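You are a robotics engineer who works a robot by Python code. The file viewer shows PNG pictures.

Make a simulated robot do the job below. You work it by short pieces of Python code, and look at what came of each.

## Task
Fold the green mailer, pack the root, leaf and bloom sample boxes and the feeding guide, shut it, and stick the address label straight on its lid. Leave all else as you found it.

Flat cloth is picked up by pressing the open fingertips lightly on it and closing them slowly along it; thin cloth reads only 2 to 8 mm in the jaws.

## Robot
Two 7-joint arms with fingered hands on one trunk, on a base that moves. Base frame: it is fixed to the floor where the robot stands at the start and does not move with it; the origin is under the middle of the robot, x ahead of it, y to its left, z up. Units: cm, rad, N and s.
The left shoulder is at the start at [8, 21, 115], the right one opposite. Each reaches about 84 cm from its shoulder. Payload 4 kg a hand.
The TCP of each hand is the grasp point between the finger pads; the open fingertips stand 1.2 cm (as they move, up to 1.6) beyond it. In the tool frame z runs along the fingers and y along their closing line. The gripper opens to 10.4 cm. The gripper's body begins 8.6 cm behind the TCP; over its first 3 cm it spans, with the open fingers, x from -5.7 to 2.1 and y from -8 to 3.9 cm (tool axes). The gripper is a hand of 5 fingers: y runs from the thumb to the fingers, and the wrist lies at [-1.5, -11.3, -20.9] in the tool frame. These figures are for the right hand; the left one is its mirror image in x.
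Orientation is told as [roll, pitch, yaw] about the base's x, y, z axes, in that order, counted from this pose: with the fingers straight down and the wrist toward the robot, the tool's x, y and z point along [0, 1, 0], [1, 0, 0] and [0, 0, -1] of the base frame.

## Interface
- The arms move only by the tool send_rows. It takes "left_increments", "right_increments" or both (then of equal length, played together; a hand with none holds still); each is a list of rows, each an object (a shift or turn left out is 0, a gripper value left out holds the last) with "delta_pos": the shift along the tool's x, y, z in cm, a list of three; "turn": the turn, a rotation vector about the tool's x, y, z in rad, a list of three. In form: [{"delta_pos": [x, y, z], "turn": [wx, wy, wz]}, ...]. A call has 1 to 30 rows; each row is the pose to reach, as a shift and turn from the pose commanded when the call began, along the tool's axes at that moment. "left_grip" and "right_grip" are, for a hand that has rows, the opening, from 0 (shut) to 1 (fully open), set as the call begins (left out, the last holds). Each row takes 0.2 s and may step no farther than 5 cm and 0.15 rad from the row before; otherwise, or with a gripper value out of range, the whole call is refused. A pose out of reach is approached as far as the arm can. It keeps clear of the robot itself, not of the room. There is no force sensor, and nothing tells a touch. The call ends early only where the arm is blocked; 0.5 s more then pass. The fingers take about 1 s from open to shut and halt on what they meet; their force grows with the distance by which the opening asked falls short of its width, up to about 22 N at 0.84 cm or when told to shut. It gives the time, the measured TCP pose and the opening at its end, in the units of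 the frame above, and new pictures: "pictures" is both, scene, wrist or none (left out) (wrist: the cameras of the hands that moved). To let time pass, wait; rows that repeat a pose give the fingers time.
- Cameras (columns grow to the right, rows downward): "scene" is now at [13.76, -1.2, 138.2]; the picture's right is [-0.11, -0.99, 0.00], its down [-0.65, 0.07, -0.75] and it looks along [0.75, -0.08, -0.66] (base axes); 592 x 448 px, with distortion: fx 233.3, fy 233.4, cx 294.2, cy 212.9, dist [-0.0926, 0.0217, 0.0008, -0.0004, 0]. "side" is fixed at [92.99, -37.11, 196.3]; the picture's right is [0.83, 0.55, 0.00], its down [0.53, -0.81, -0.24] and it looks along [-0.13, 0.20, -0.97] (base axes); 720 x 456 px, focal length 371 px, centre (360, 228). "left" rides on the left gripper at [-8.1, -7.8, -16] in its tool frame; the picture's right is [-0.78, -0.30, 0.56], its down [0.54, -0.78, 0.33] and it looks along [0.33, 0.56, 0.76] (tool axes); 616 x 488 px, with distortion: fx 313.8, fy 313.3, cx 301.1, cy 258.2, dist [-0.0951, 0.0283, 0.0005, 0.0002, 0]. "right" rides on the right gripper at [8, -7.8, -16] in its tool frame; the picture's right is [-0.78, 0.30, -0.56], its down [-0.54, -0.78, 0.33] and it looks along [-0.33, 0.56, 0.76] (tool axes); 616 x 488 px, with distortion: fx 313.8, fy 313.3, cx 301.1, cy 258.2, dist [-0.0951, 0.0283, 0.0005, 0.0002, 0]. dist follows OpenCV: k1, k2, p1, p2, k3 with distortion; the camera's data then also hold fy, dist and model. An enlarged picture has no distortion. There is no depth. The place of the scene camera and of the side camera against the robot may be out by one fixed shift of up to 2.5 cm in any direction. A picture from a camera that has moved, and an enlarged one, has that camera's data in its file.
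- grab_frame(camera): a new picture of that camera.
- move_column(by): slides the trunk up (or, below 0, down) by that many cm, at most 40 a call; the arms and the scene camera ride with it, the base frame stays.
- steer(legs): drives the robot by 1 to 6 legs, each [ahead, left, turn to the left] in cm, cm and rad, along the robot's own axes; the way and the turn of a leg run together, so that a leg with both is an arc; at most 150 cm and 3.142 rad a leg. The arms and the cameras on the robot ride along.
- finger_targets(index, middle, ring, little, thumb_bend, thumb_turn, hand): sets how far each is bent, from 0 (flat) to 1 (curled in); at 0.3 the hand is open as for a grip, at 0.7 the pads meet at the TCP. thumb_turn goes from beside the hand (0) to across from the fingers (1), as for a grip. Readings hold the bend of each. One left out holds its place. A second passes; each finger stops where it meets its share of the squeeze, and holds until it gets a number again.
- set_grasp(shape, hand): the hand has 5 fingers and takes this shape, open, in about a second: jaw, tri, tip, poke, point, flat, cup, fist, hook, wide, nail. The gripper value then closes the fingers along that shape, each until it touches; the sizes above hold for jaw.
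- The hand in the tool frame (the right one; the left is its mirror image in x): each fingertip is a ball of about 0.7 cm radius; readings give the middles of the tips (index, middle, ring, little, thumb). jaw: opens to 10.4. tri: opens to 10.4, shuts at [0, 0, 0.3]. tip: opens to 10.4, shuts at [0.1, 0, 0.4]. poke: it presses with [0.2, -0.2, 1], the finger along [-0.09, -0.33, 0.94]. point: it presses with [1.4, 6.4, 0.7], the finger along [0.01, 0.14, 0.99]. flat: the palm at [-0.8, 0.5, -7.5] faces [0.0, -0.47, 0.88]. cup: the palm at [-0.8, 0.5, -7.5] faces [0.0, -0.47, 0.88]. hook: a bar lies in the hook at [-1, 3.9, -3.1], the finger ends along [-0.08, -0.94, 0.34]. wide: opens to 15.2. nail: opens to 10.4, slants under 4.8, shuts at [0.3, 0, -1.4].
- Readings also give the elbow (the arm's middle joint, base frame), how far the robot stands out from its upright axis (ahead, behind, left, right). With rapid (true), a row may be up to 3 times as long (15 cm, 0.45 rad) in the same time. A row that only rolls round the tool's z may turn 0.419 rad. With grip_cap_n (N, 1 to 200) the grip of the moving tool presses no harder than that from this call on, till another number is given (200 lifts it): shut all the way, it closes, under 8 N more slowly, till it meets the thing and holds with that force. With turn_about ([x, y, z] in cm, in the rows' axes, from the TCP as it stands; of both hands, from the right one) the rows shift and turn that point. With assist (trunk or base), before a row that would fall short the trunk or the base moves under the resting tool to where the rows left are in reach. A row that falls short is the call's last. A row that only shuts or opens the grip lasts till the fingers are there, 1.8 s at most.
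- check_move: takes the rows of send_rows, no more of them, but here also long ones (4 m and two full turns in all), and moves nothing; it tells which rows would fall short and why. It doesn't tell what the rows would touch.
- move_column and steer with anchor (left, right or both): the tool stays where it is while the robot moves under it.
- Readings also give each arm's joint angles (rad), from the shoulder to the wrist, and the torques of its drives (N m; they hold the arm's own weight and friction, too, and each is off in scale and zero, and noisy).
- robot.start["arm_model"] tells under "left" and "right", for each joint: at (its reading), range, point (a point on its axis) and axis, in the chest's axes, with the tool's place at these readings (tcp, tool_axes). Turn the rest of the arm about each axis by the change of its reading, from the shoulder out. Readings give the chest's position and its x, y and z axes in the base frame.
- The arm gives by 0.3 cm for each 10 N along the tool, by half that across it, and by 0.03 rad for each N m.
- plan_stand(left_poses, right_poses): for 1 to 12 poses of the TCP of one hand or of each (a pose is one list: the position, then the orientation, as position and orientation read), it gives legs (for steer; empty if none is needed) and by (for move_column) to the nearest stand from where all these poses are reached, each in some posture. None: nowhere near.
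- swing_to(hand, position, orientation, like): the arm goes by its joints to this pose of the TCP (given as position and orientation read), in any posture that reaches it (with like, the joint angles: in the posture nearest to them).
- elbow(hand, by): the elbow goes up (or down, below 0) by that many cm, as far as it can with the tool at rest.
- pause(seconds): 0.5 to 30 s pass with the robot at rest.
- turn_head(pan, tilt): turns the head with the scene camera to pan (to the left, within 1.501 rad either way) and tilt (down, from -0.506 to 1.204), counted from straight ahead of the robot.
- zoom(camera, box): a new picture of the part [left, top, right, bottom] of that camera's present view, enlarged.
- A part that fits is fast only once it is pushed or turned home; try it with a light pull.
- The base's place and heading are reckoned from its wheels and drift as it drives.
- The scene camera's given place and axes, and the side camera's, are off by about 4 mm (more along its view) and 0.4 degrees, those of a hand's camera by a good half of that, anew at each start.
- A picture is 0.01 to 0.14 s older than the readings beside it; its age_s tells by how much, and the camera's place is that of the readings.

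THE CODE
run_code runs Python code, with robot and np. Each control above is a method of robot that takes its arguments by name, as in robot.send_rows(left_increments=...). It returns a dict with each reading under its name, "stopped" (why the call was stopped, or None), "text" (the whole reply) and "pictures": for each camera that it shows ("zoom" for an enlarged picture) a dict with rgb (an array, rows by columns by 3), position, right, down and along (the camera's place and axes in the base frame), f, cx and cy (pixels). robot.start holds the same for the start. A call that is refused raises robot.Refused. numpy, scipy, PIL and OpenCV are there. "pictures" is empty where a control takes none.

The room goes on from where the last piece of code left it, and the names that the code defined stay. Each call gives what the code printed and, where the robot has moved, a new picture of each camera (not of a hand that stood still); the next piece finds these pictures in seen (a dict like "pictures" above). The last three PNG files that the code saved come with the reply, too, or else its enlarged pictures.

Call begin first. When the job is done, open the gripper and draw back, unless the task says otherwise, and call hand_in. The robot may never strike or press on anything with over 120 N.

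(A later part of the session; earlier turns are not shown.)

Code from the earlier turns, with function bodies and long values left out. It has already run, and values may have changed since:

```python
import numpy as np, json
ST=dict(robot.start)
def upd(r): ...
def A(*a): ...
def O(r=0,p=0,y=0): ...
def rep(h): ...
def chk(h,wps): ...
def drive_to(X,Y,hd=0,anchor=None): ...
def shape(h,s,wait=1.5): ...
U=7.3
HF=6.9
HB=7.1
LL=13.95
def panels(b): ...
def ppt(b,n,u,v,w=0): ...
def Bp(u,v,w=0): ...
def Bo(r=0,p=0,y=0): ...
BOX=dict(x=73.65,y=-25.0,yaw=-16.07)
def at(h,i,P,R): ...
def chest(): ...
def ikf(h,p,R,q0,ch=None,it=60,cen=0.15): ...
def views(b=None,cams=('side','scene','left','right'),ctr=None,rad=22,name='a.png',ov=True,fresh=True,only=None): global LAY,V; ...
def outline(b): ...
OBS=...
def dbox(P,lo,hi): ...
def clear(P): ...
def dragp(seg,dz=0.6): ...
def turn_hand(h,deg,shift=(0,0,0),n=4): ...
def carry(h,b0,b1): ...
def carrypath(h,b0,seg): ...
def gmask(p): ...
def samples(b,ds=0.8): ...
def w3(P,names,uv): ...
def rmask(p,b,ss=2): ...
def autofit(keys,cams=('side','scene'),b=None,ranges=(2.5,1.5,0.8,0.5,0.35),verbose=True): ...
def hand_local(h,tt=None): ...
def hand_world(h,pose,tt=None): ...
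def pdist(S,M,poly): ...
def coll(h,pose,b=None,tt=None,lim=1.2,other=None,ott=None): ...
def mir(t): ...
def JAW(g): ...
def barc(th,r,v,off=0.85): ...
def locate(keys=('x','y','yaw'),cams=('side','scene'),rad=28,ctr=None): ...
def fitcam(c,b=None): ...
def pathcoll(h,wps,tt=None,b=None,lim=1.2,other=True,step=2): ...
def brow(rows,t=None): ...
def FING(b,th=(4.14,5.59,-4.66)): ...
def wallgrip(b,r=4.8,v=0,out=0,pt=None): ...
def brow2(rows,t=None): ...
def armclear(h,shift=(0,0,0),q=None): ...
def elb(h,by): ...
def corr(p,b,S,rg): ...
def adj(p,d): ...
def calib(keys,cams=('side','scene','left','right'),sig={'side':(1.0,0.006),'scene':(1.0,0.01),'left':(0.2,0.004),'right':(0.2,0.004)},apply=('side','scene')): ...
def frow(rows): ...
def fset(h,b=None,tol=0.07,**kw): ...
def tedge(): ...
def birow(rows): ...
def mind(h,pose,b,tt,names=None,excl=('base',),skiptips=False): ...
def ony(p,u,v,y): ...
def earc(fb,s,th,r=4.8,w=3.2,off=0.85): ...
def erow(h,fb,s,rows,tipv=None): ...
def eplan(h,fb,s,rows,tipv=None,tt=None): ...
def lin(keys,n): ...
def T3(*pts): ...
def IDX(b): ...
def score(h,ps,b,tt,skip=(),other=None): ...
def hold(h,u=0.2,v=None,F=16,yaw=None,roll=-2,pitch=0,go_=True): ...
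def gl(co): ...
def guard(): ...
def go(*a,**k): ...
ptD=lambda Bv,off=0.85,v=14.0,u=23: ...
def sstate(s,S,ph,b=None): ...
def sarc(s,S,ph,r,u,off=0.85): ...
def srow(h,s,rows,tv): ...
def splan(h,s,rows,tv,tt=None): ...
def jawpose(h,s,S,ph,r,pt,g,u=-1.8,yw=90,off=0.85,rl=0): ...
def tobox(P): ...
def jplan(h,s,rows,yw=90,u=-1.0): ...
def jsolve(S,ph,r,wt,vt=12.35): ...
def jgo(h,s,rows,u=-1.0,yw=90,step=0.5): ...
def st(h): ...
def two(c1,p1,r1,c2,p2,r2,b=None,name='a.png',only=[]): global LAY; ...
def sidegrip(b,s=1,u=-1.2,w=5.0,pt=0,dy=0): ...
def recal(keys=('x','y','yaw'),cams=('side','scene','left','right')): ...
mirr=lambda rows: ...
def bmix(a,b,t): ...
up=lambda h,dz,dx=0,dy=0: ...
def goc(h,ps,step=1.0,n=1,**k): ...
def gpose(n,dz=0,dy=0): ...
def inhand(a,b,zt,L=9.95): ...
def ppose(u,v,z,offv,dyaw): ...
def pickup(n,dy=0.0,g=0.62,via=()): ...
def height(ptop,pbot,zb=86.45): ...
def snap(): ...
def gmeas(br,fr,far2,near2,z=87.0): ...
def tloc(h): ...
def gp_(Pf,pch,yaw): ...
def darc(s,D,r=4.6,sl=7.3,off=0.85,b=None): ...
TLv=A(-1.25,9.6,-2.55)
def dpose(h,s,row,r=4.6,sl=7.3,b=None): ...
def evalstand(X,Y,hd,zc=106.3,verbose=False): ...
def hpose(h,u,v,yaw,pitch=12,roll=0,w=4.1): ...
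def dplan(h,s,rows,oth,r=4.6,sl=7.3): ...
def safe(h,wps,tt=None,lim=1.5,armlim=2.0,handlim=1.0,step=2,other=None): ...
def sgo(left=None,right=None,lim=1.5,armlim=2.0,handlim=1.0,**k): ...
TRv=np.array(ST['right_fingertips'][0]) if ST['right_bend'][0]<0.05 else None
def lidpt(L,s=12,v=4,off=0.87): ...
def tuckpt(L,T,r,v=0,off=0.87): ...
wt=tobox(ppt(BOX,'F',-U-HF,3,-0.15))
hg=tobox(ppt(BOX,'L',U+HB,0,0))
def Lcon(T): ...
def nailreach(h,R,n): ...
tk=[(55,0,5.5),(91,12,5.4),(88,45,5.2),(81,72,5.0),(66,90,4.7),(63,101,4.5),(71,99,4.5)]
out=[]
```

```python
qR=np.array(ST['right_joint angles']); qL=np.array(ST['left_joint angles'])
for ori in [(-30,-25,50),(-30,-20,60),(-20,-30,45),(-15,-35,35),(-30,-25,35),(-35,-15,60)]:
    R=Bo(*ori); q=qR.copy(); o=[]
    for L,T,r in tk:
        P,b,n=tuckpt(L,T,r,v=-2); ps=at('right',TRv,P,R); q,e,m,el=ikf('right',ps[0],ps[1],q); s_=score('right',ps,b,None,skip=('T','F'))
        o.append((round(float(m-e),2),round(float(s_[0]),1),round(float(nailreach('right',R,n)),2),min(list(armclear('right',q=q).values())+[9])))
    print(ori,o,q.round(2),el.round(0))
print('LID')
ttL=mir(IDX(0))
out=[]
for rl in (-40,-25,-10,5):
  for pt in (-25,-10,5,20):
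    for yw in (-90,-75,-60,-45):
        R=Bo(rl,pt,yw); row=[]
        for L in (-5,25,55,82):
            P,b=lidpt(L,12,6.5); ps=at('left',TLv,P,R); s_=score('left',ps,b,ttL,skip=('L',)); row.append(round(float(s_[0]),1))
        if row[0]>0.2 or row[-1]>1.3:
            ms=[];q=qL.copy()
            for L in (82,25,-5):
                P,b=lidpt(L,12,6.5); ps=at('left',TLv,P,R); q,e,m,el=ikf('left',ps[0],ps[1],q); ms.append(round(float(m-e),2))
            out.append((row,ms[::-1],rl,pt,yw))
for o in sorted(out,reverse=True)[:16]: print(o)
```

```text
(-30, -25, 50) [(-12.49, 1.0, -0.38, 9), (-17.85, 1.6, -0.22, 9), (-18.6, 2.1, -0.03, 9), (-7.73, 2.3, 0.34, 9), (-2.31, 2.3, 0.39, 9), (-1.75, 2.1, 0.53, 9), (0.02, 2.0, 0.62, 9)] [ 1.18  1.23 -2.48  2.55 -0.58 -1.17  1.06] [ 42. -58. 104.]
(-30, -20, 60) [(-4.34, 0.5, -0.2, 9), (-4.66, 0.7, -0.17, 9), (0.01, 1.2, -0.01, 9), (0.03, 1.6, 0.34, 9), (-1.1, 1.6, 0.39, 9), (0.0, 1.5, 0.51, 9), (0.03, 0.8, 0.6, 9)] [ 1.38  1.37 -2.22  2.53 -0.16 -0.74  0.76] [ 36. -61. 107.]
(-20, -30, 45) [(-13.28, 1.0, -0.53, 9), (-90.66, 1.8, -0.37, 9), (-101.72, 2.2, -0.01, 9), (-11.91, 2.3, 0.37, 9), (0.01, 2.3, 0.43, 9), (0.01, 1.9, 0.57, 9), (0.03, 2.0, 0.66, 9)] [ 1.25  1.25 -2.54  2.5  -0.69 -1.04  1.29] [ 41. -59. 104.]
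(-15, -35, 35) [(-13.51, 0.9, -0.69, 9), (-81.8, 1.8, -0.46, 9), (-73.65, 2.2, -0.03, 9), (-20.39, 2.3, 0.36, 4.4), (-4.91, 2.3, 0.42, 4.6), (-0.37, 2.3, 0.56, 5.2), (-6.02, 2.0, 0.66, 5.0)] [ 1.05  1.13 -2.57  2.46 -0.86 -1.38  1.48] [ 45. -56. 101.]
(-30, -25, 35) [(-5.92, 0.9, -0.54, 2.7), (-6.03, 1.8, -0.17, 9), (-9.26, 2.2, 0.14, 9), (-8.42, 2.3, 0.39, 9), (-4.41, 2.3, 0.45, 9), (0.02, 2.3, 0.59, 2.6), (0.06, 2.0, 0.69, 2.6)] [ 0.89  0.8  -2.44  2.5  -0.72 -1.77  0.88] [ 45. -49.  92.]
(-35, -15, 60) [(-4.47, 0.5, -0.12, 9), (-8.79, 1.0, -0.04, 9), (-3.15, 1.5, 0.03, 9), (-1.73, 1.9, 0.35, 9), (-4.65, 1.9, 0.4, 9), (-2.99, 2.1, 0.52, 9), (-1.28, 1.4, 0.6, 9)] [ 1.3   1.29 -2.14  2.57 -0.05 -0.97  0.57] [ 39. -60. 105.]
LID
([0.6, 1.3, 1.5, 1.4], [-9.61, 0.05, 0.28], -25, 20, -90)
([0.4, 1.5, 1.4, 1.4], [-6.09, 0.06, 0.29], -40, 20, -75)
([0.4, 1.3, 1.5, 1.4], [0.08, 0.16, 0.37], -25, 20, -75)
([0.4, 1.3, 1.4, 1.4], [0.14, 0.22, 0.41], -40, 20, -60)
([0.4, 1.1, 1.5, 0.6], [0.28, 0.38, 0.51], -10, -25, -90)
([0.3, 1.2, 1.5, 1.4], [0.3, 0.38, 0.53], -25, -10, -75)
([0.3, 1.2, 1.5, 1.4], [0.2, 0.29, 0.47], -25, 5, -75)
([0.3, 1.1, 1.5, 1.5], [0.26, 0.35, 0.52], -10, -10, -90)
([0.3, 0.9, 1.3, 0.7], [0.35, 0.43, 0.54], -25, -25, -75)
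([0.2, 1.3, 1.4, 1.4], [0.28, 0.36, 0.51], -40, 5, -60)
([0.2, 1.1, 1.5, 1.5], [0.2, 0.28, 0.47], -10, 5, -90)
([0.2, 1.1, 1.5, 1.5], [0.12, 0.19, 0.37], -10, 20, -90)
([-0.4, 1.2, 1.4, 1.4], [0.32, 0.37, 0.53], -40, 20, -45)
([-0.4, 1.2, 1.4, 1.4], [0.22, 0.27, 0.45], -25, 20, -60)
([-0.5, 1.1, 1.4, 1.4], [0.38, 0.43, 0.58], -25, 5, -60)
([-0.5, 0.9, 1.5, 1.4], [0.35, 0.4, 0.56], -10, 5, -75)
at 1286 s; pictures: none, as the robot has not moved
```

```python
def ev2(X,Y,hd,zc,oriR,oriL=(-25,-5,-75),verbose=False):
    ch=(A(X,Y,zc),hd); q=qR.copy(); mr=[];els=[]
    for L,T,r in tk[::-1]:
        P,b,n=tuckpt(L,T,r,v=-1); ps=at('right',TRv,P,Bo(*oriR)); q,e,m,el=ikf('right',ps[0],ps[1],q,ch); mr.append(m-e); els.append(el)
        if verbose: print('R',L,T,q.round(2),el.round(0))
    ps=at('right',TRv,Bp(-8.35,3,5),Bo(*oriR)); q,e,m,el=ikf('right',ps[0],ps[1],q,ch); mf=m-e
    if verbose: print('Rback',q.round(2),el.round(0))
    q=qL.copy(); ml=[]
    for L in (82,25,-8):
        P,b=lidpt(L,12,6.5); ps=at('left',TLv,P,Bo(*oriL)); q,e,m,el2=ikf('left',ps[0],ps[1],q,ch); ml.append(m-e)
        if verbose: print('L',L,q.round(2),el2.round(0))
    ps=at('left',TLv,Bp(8.5,0,4.5),Bo(-25,5,-75)); q,e,m,el2=ikf('left',ps[0],ps[1],q,ch)
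    return np.round([min(mr),mf,min(ml),m-e],2).tolist(),np.array(els).max(0).round(0).tolist(),np.array(els).min(0).round(0).tolist()
for X,Y,hd in [(16.6,-6.5,-22.6),(14,-6.5,-22.6),(14,-4,-30),(12,-4,-30)]:
    for zc in (106,112):
        for ori in [(-30,-25,50),(-15,-35,35)]:
            print(X,Y,hd,zc,ori,ev2(X,Y,hd,zc,ori))
```

```text
16.6 -6.5 -22.6 106 (-30, -25, 50) ([0.26, 0.42, 0.16, 0.39], [33.0, -39.0, 95.0], [18.0, -51.0, 78.0])
16.6 -6.5 -22.6 106 (-15, -35, 35) ([0.25, 0.43, 0.16, 0.39], [32.0, -27.0, 85.0], [11.0, -43.0, 76.0])
16.6 -6.5 -22.6 112 (-30, -25, 50) ([0.34, 0.51, 0.24, 0.46], [29.0, -26.0, 89.0], [11.0, -43.0, 82.0])
16.6 -6.5 -22.6 112 (-15, -35, 35) ([0.34, 0.55, 0.24, 0.46], [28.0, -43.0, 94.0], [17.0, -52.0, 86.0])
14 -6.5 -22.6 106 (-30, -25, 50) ([0.35, 0.51, 0.1, 0.35], [31.0, -40.0, 94.0], [18.0, -50.0, 79.0])
14 -6.5 -22.6 106 (-15, -35, 35) ([0.33, 0.51, 0.1, 0.35], [30.0, -29.0, 86.0], [11.0, -44.0, 76.0])
14 -6.5 -22.6 112 (-30, -25, 50) ([0.42, 0.6, 0.19, 0.42], [28.0, -29.0, 90.0], [11.0, -44.0, 82.0])
14 -6.5 -22.6 112 (-15, -35, 35) ([0.43, 0.63, 0.19, 0.42], [23.0, -26.0, 85.0], [7.0, -39.0, 82.0])
14 -4 -30 106 (-30, -25, 50) ([0.45, 0.6, 0.15, 0.38], [28.0, -39.0, 93.0], [16.0, -47.0, 80.0])
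14 -4 -30 106 (-15, -35, 35) ([0.42, 0.59, 0.15, 0.38], [26.0, -31.0, 87.0], [11.0, -43.0, 76.0])
14 -4 -30 112 (-30, -25, 50) ([0.52, 0.68, 0.24, 0.45], [25.0, -31.0, 92.0], [11.0, -43.0, 82.0])
14 -4 -30 112 (-15, -35, 35) ([0.53, 0.7, 0.24, 0.45], [22.0, -25.0, 86.0], [7.0, -38.0, 82.0])
12 -4 -30 106 (-30, -25, 50) ([0.52, 0.67, 0.1, 0.35], [27.0, -40.0, 93.0], [16.0, -46.0, 80.0])
12 -4 -30 106 (-15, -35, 35) ([0.49, 0.66, 0.1, 0.35], [25.0, -34.0, 88.0], [12.0, -42.0, 77.0])
12 -4 -30 112 (-30, -25, 50) ([0.59, 0.75, 0.2, 0.42], [24.0, -34.0, 93.0], [11.0, -43.0, 83.0])
12 -4 -30 112 (-15, -35, 35) ([0.59, 0.77, 0.2, 0.42], [21.0, -27.0, 88.0], [7.0, -39.0, 82.0])
at 1286 s; pictures: none, as the robot has not moved
```

```python
shape('left','poke'); fset('left',index=0)
drive_to(15,-4,0)
sgo(left=[(A(58,22,103),O(-10,0,-30))],step=3)
drive_to(15,-4,-28)
upd(robot.turn_head(pan=0.38,tilt=0.85))
rep('left'); rep('right')
views(BOX,ctr=Bp(3,0,10),rad=20)
```

```text
left bend [0.01, 0.93, 0.95, 0.96, 1.0, 1.0] tips [[-1.16, 9.59, -2.47], [0.93, -0.43, -4.68], [2.5, -0.69, -5.58], [3.7, -0.9, -6.18], [-0.67, -0.35, -4.16]]
None (array([15.18, -3.9 ]), np.float64(0.17188733853924712))
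left pos [ 58.02  21.95 103.05] rpy [ -9.7  -0.1 -30.2] err [ 0.02 -0.05  0.05] aerr 0.3 gap 8.52 elbow [ 32.  45. 104.] q [ 1.22  1.35 -0.9   1.83  1.64 -1.61  0.09]
None (array([15.12, -4.24]), np.float64(-29.56462222875048))
left pos [ 65.06  -2.88 102.92] rpy [ -9.7  -0.2 -59.8] err [-0.02  0.03  0.03] aerr 0.0 gap 8.52 elbow [ 53.  30. 104.] q [ 1.22  1.35 -0.9   1.83  1.64 -1.61  0.09]
right pos [ 38.08 -43.39  98.01] rpy [10.  -0.1 20.3] err [0.05 0.14 0.13] aerr 0.0 gap 8.51 elbow [  5. -53. 101.] q [ 1.23  1.22 -1.01  1.89  1.72 -1.61 -0.2 ]
at 1307 s; pictures: scene, right, left, side, a.png
```

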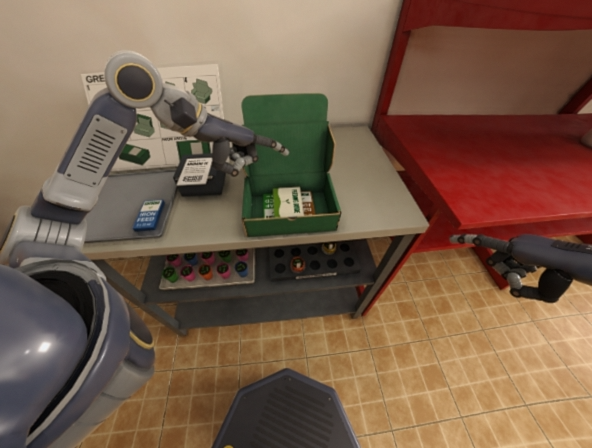

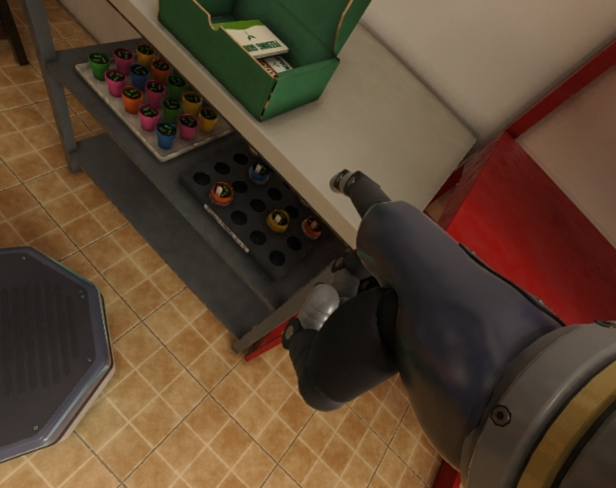

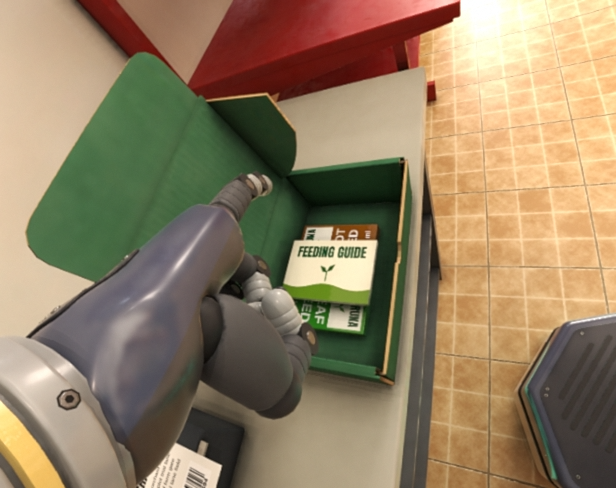

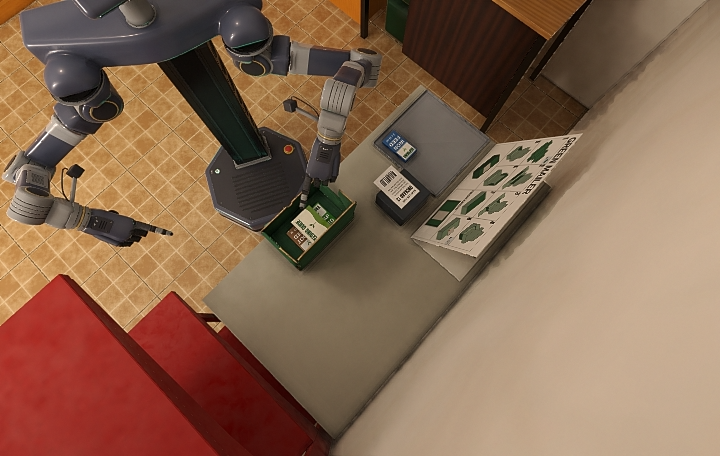

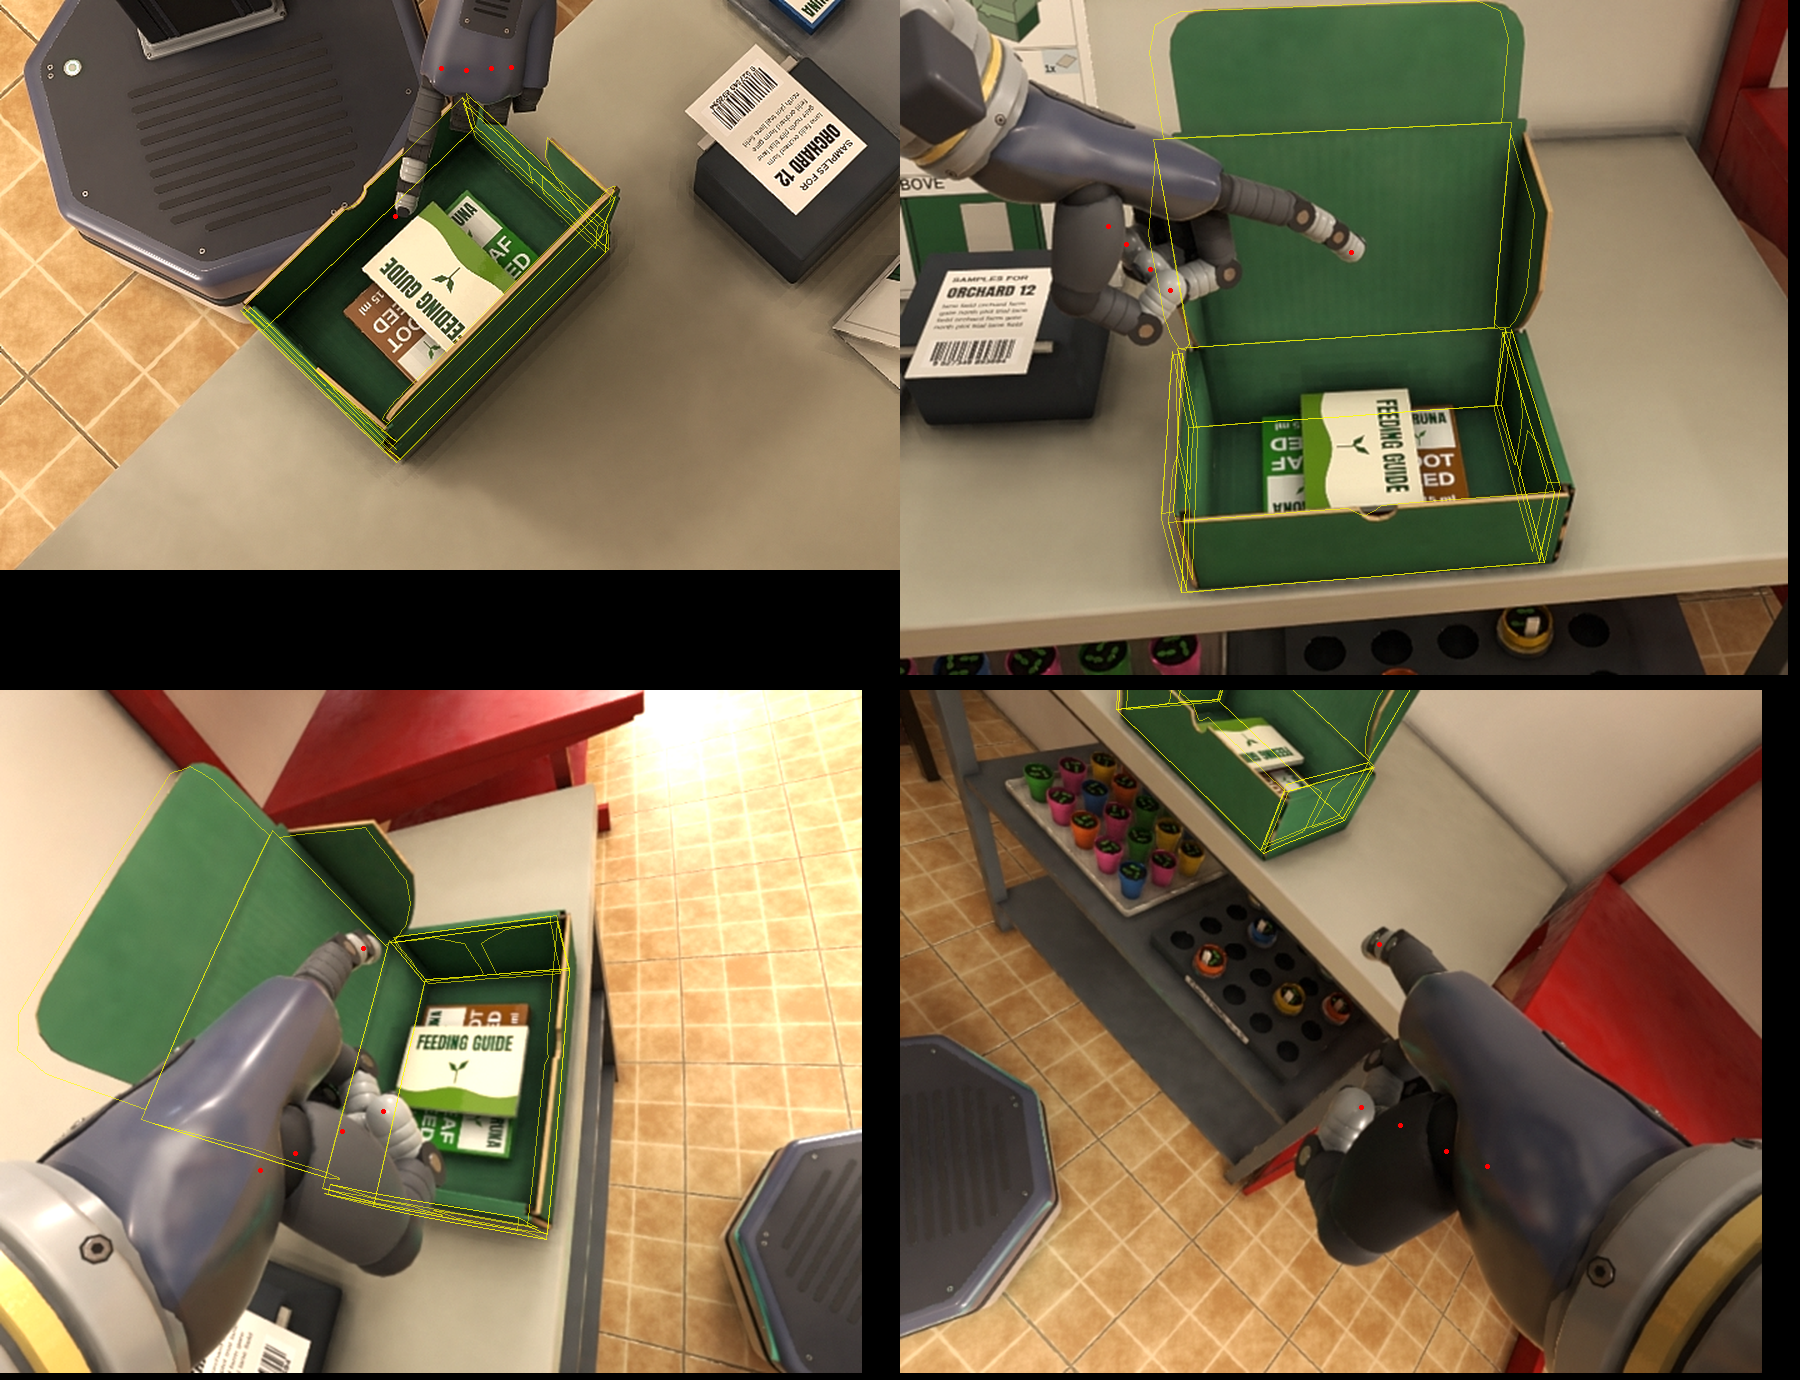

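```python
sgo(left=[(A(63,10,103),O(-10,0,-60))],step=3)
sgo(right=[(A(50,-30,99),O(-5,-10,40))],step=3)
recal(('x','y','yaw'))
```

```text
left pos [ 62.93  10.02 102.95] rpy [ -9.9  -0.3 -59.7] err [-0.07  0.02 -0.05] aerr 0.4 gap 8.52 elbow [ 45.  35. 101.] q [ 1.54  1.25 -0.78  1.82  1.78 -1.82 -0.19]
right pos [ 49.93 -30.02  99.03] rpy [ -4.9 -10.   40. ] err [-0.07 -0.02  0.03] aerr 0.1 gap 8.51 elbow [ 18. -54. 102.] q [ 0.78  1.26 -1.08  1.95  1.48 -1.31 -0.18]
{'x': 69.77, 'y': -11.37, 'yaw': -1.18} n [231] med 0.05
{'x': 69.71, 'y': -12.12, 'yaw': -1.72} [228, 191, 231, 213]
side [-0.41 -0.84 -0.05] [ 0.02 -0.15 -0.16]
scene [-0.06  0.07 -0.12] [-0.06 -0.06  0.14]
left [0.04 0.03 0.11] [ 0.08 -0.3   0.08]
right [-0.03 -0.01  0.21] [ 0.01 -0.41  0.14]
{'x': 69.78, 'y': -12.11, 'yaw': -1.69} [230, 188, 239, 219]
side [-0.26 -0.23  0.05] [ 0.09 -0.16 -0.14]
scene [ 0.01  0.03 -0.09] [-0.09 -0.09  0.05]
left [-0.04  0.01  0.08] [ 0.11 -0.18 -0.01]
right [ 0.05 -0.01 -0.  ] [-0.06 -0.06  0.06]
world shift [ 0.01 -0.74  0.  ] -0.51
at 1311 s; pictures: scene, right, left, side, a.png
```

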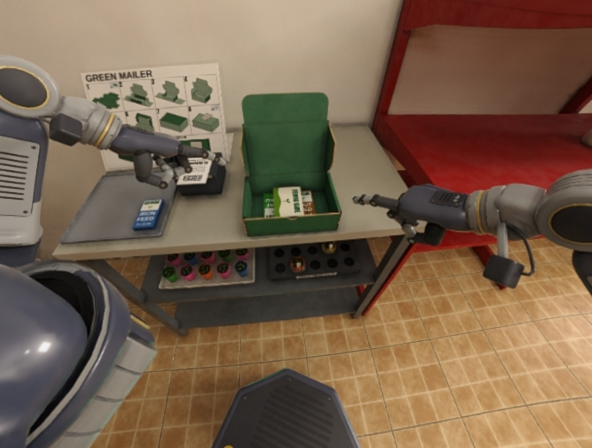

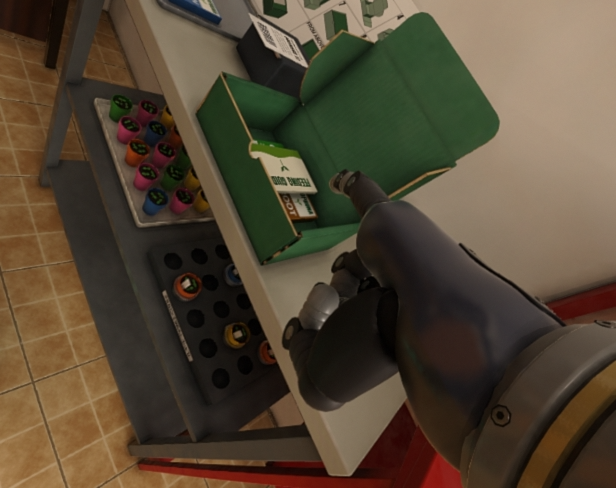

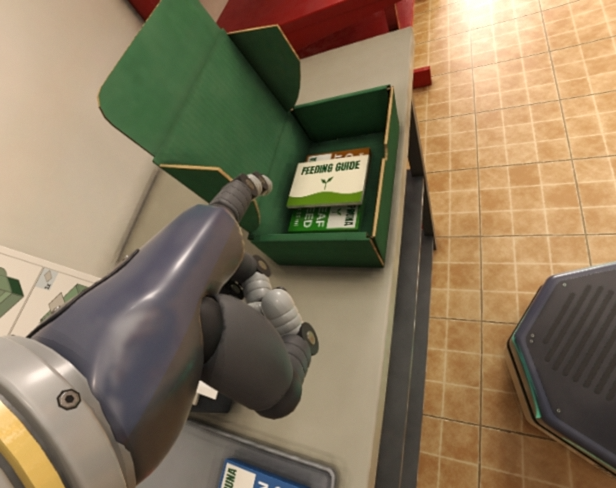

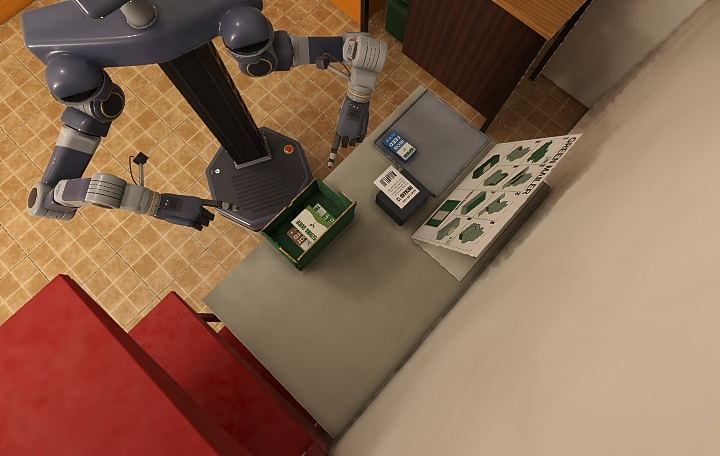

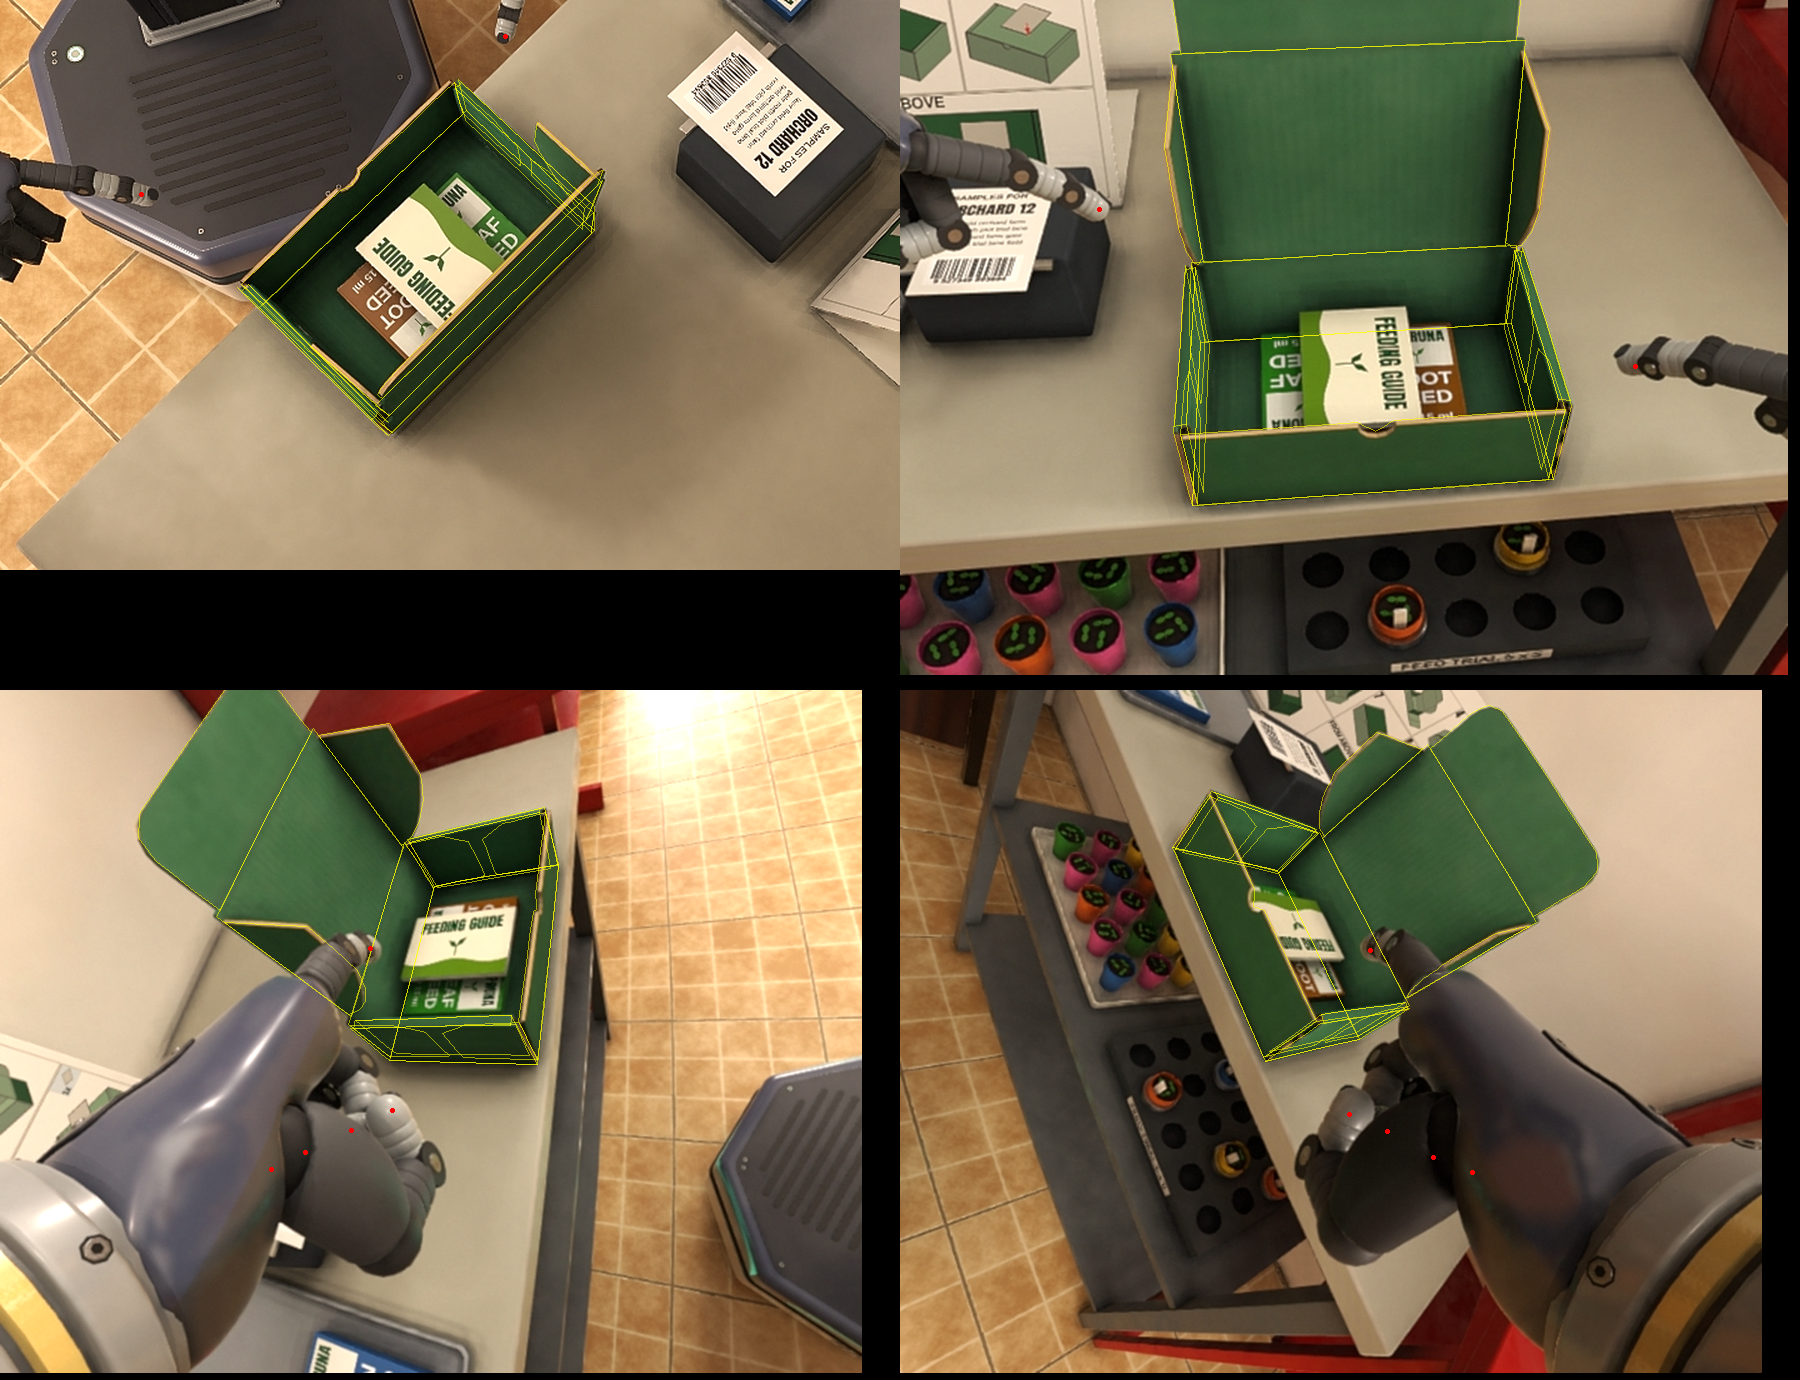

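```python
oriB=(-12,-36,30)
pb=at('right',TRv,Bp(-8.4,4,4.3),Bo(*oriB))
b=dict(BOX); b['L']=84; print('backstop',pb[0],coll('right',pb,b,lim=1.5))
wr=[(pb[0]+A(-5,-3,3),pb[1]),(pb[0]+A(-2,0,0),pb[1]),pb]
pathcoll('right',wr); print(safe('right',wr)); print(chk('right',wr)[:200])
keysL=[(-12,-25,-5,-77),(0,-25,-5,-77),(40,-20,0,-72),(84,-15,5,-65)]
def lpose(row,v=6.5):
    L,rl,pt,yw=row; P,b=lidpt(L,np.interp(L,[0,84],[12.5,11.4]),v); return at('left',TLv,P,Bo(rl,pt,yw)),b
q=np.array(ST['left_joint angles'])
for row in lin(keysL,16):
    ps,b=lpose(row); b['L']=max(row[0],BOX['L']); q,e,m,el=ikf('left',ps[0],ps[1],q); print(row,ps[0],'ik %.1f %.2f'%(e,m),coll('left',ps,b,other=pb),armclear('left',q=q))
p0=lpose(keysL[0])[0]
wl=[(A(68,15,103),O(-15,-3,-70)),(p0[0]+A(0.5,8,0),p0[1]),(p0[0]+A(0.3,3,0),p0[1]),p0]
pathcoll('left',wl); print(safe('left',wl)); print(chk('left',wl)[:200])
```

```text
backstop [ 56.52 -12.28  83.16] F-indexT 0.4; F-index2 1.2
  13 [ 56.52 -12.28  83.16] F-indexT 0.4; F-index2 1.2
{}
every row is in reach
right fingertips at the last pose, as now bent (base frame): [[59.1, -18.2, 90.7], [50.5, -22.8, 86.9], [50.1, -24.4, 87.7], [49.8, -25.5, 88.4], [50.6, -21.3, 86.3]]
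(-12.0, -25.0, -5.0, -77.0) [ 79.71   3.19 101.63] ik 0.0 0.20 CARD-wrist 0.7 {'card': 0.6}
(4.0, -24.5, -4.5, -76.5) [ 76.22   3.31 102.28] ik 0.0 0.26 L-indexT 0.1; L-index2 0.3; T-indexT 1.0; T-index2 0.5 {'card': 4.4}
(20.0, -22.5, -2.5, -74.5) [ 72.58   3.49 102.07] ik 0.0 0.33 L-indexT 0.1; L-index2 0.5; T-index2 0.9 {}
(36.0, -20.5, -0.5, -72.5) [ 69.26   3.63 100.97] ik 0.0 0.38 L-indexT 0.0; L-index2 0.6; T-index2 1.2 {}
(52.0, -18.64, 1.36, -70.09) [66.43  3.71 99.12] ik 0.0 0.43 L-indexT 0.0; L-index2 0.7 {}
(68.0, -16.82, 3.18, -67.55) [64.31  3.74 96.7 ] ik 0.0 0.42 L-indexT -0.0; L-index2 0.8 {}
(84.0, -15.0, 5.0, -65.0) [63.03  3.71 93.96] ik 0.0 0.37 L-indexT -0.0; L-index2 0.8 {}
  10 [ 80.21  11.19 101.63] CARD-wrist 0.2
  11 [ 80.14   9.53 101.63] CARD-wrist 0.3
  13 [ 80.01   6.19 101.63] CARD-wrist 0.4
  14 [ 79.86   4.69 101.63] CARD-wrist 0.6
  15 [ 79.71   3.19 101.63] CARD-wrist 0.7
Traceback (most recent call last):
  File "code229", line 14, in <module>
    pathcoll('left',wl); print(safe('left',wl)); print(chk('left',wl)[:200])
                               ~~~~^^^^^^^^^^^
  File "code217", line 17, in safe
    if bad: raise Stop('unsafe path %s %s'%(h,bad))
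            ^^^^^^^^^^^^^^^^^^^^^^^^^^^^^^^^^^^^^^^
Stop: unsafe path left {'card': -1.3, 'arm-card': -1.9}
at 1311 s; pictures: scene, side
```

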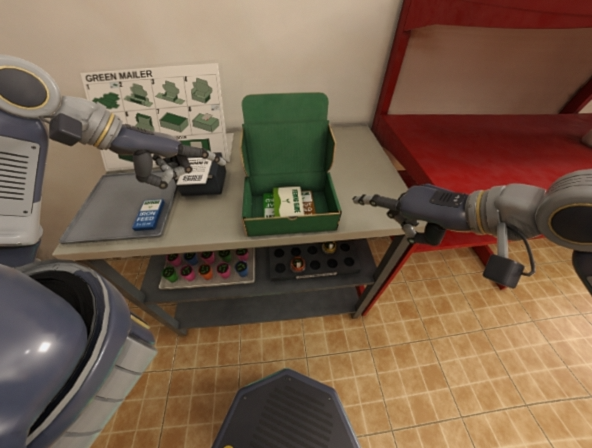

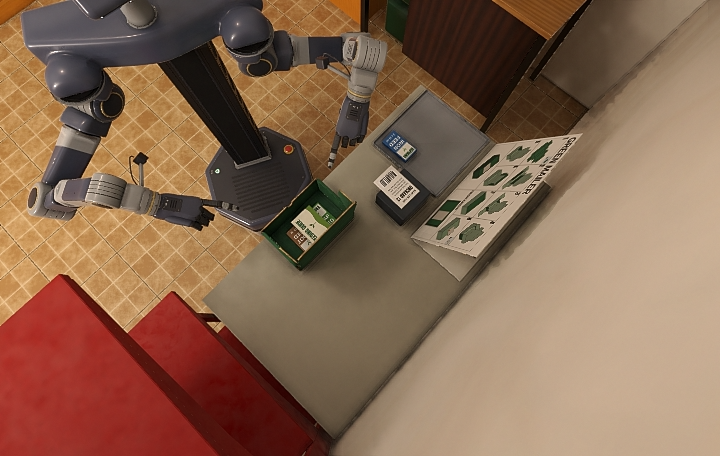

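```python
two('side',A(97,25,103),28,'scene',A(97,25,103),28)
```

```text
at 1311 s; pictures: a.png
```

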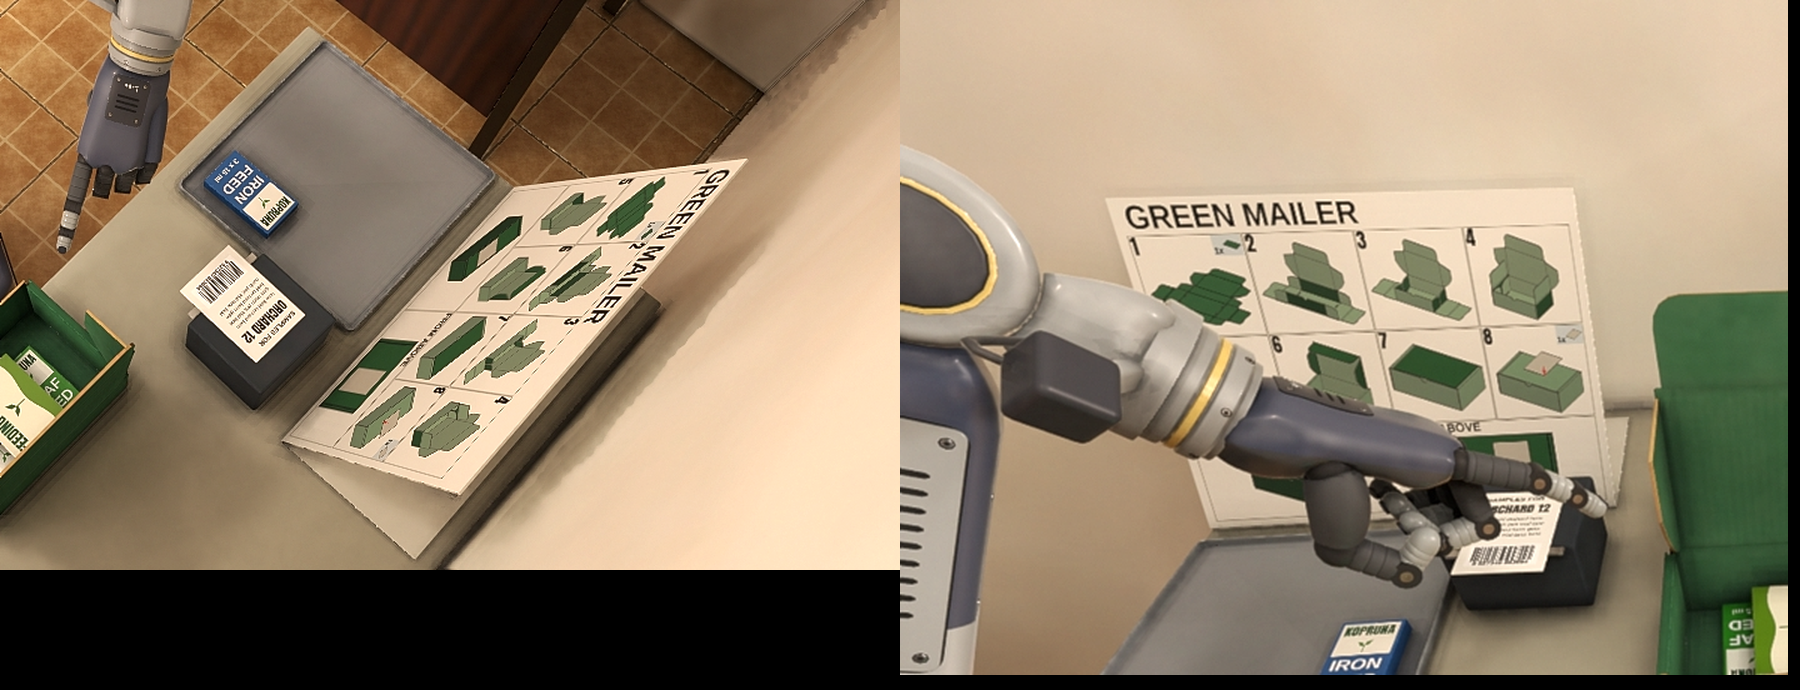

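```python
tr=T3((458,495),(1573,187)); tl=T3((746,159),(1106,198)); br_=T3((283,441),(1619,506)); bl_=T3((514,186),(1210,528)); print(tr,tl,br_,bl_)
x0=min(br_[0][0],bl_[0][0]); x1=min(tr[0][0],tl[0][0]); zt=max(tr[0][2],tl[0][2]); y0=min(tr[0][1],br_[0][1])-0.5
OBS['card']=((x0-0.3,y0,86),(115,51,98))
for i,(za,zb) in enumerate([(98,108),(108,116),(116,zt+0.5)]):
    OBS['card%d'%i]=((x0-0.3+(x1-x0)*(za-86.2)/(zt-86.2),y0,za),(115,51,zb))
print({k:np.round(v,1).tolist() for k,v in OBS.items() if 'card' in k})
print(safe('left',wl)); print(chk('left',wl)[:200])
```

```text
(array([108.85,   5.52, 112.91]), np.float64(0.14)) (array([109.37,  47.23, 113.04]), np.float64(0.4)) (array([94.44,  5.76, 86.66]), np.float64(0.37)) (array([94.83, 47.68, 87.03]), np.float64(0.28))
{'card': [[94.1, 5.0, 86.0], [115.0, 51.0, 98.0]], 'card0': [[100.5, 5.0, 98.0], [115.0, 51.0, 108.0]], 'card1': [[105.8, 5.0, 108.0], [115.0, 51.0, 116.0]], 'card2': [[110.1, 5.0, 116.0], [115.0, 51.0, 113.5]]}
{}
every row is in reach
left fingertips at the last pose, as now bent (base frame): [[79.2, -20.0, 105.3], [81.8, -9.9, 105.5], [83.6, -9.5, 105.6], [84.9, -9.3, 105.6], [80.2, -10.0, 105.6]]
at 1311 s; pictures: scene, side
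```

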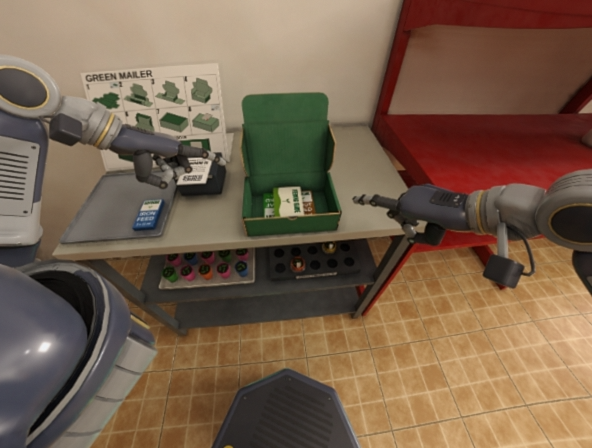

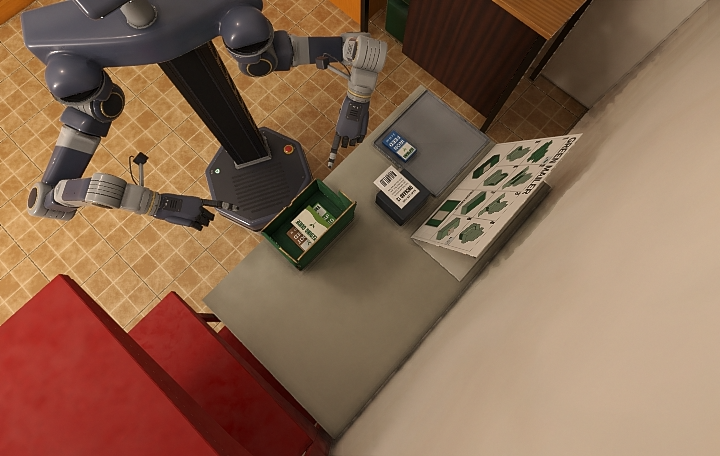

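```python
import inspect
views(BOX)
```

```text
at 1311 s; pictures: a.png
```

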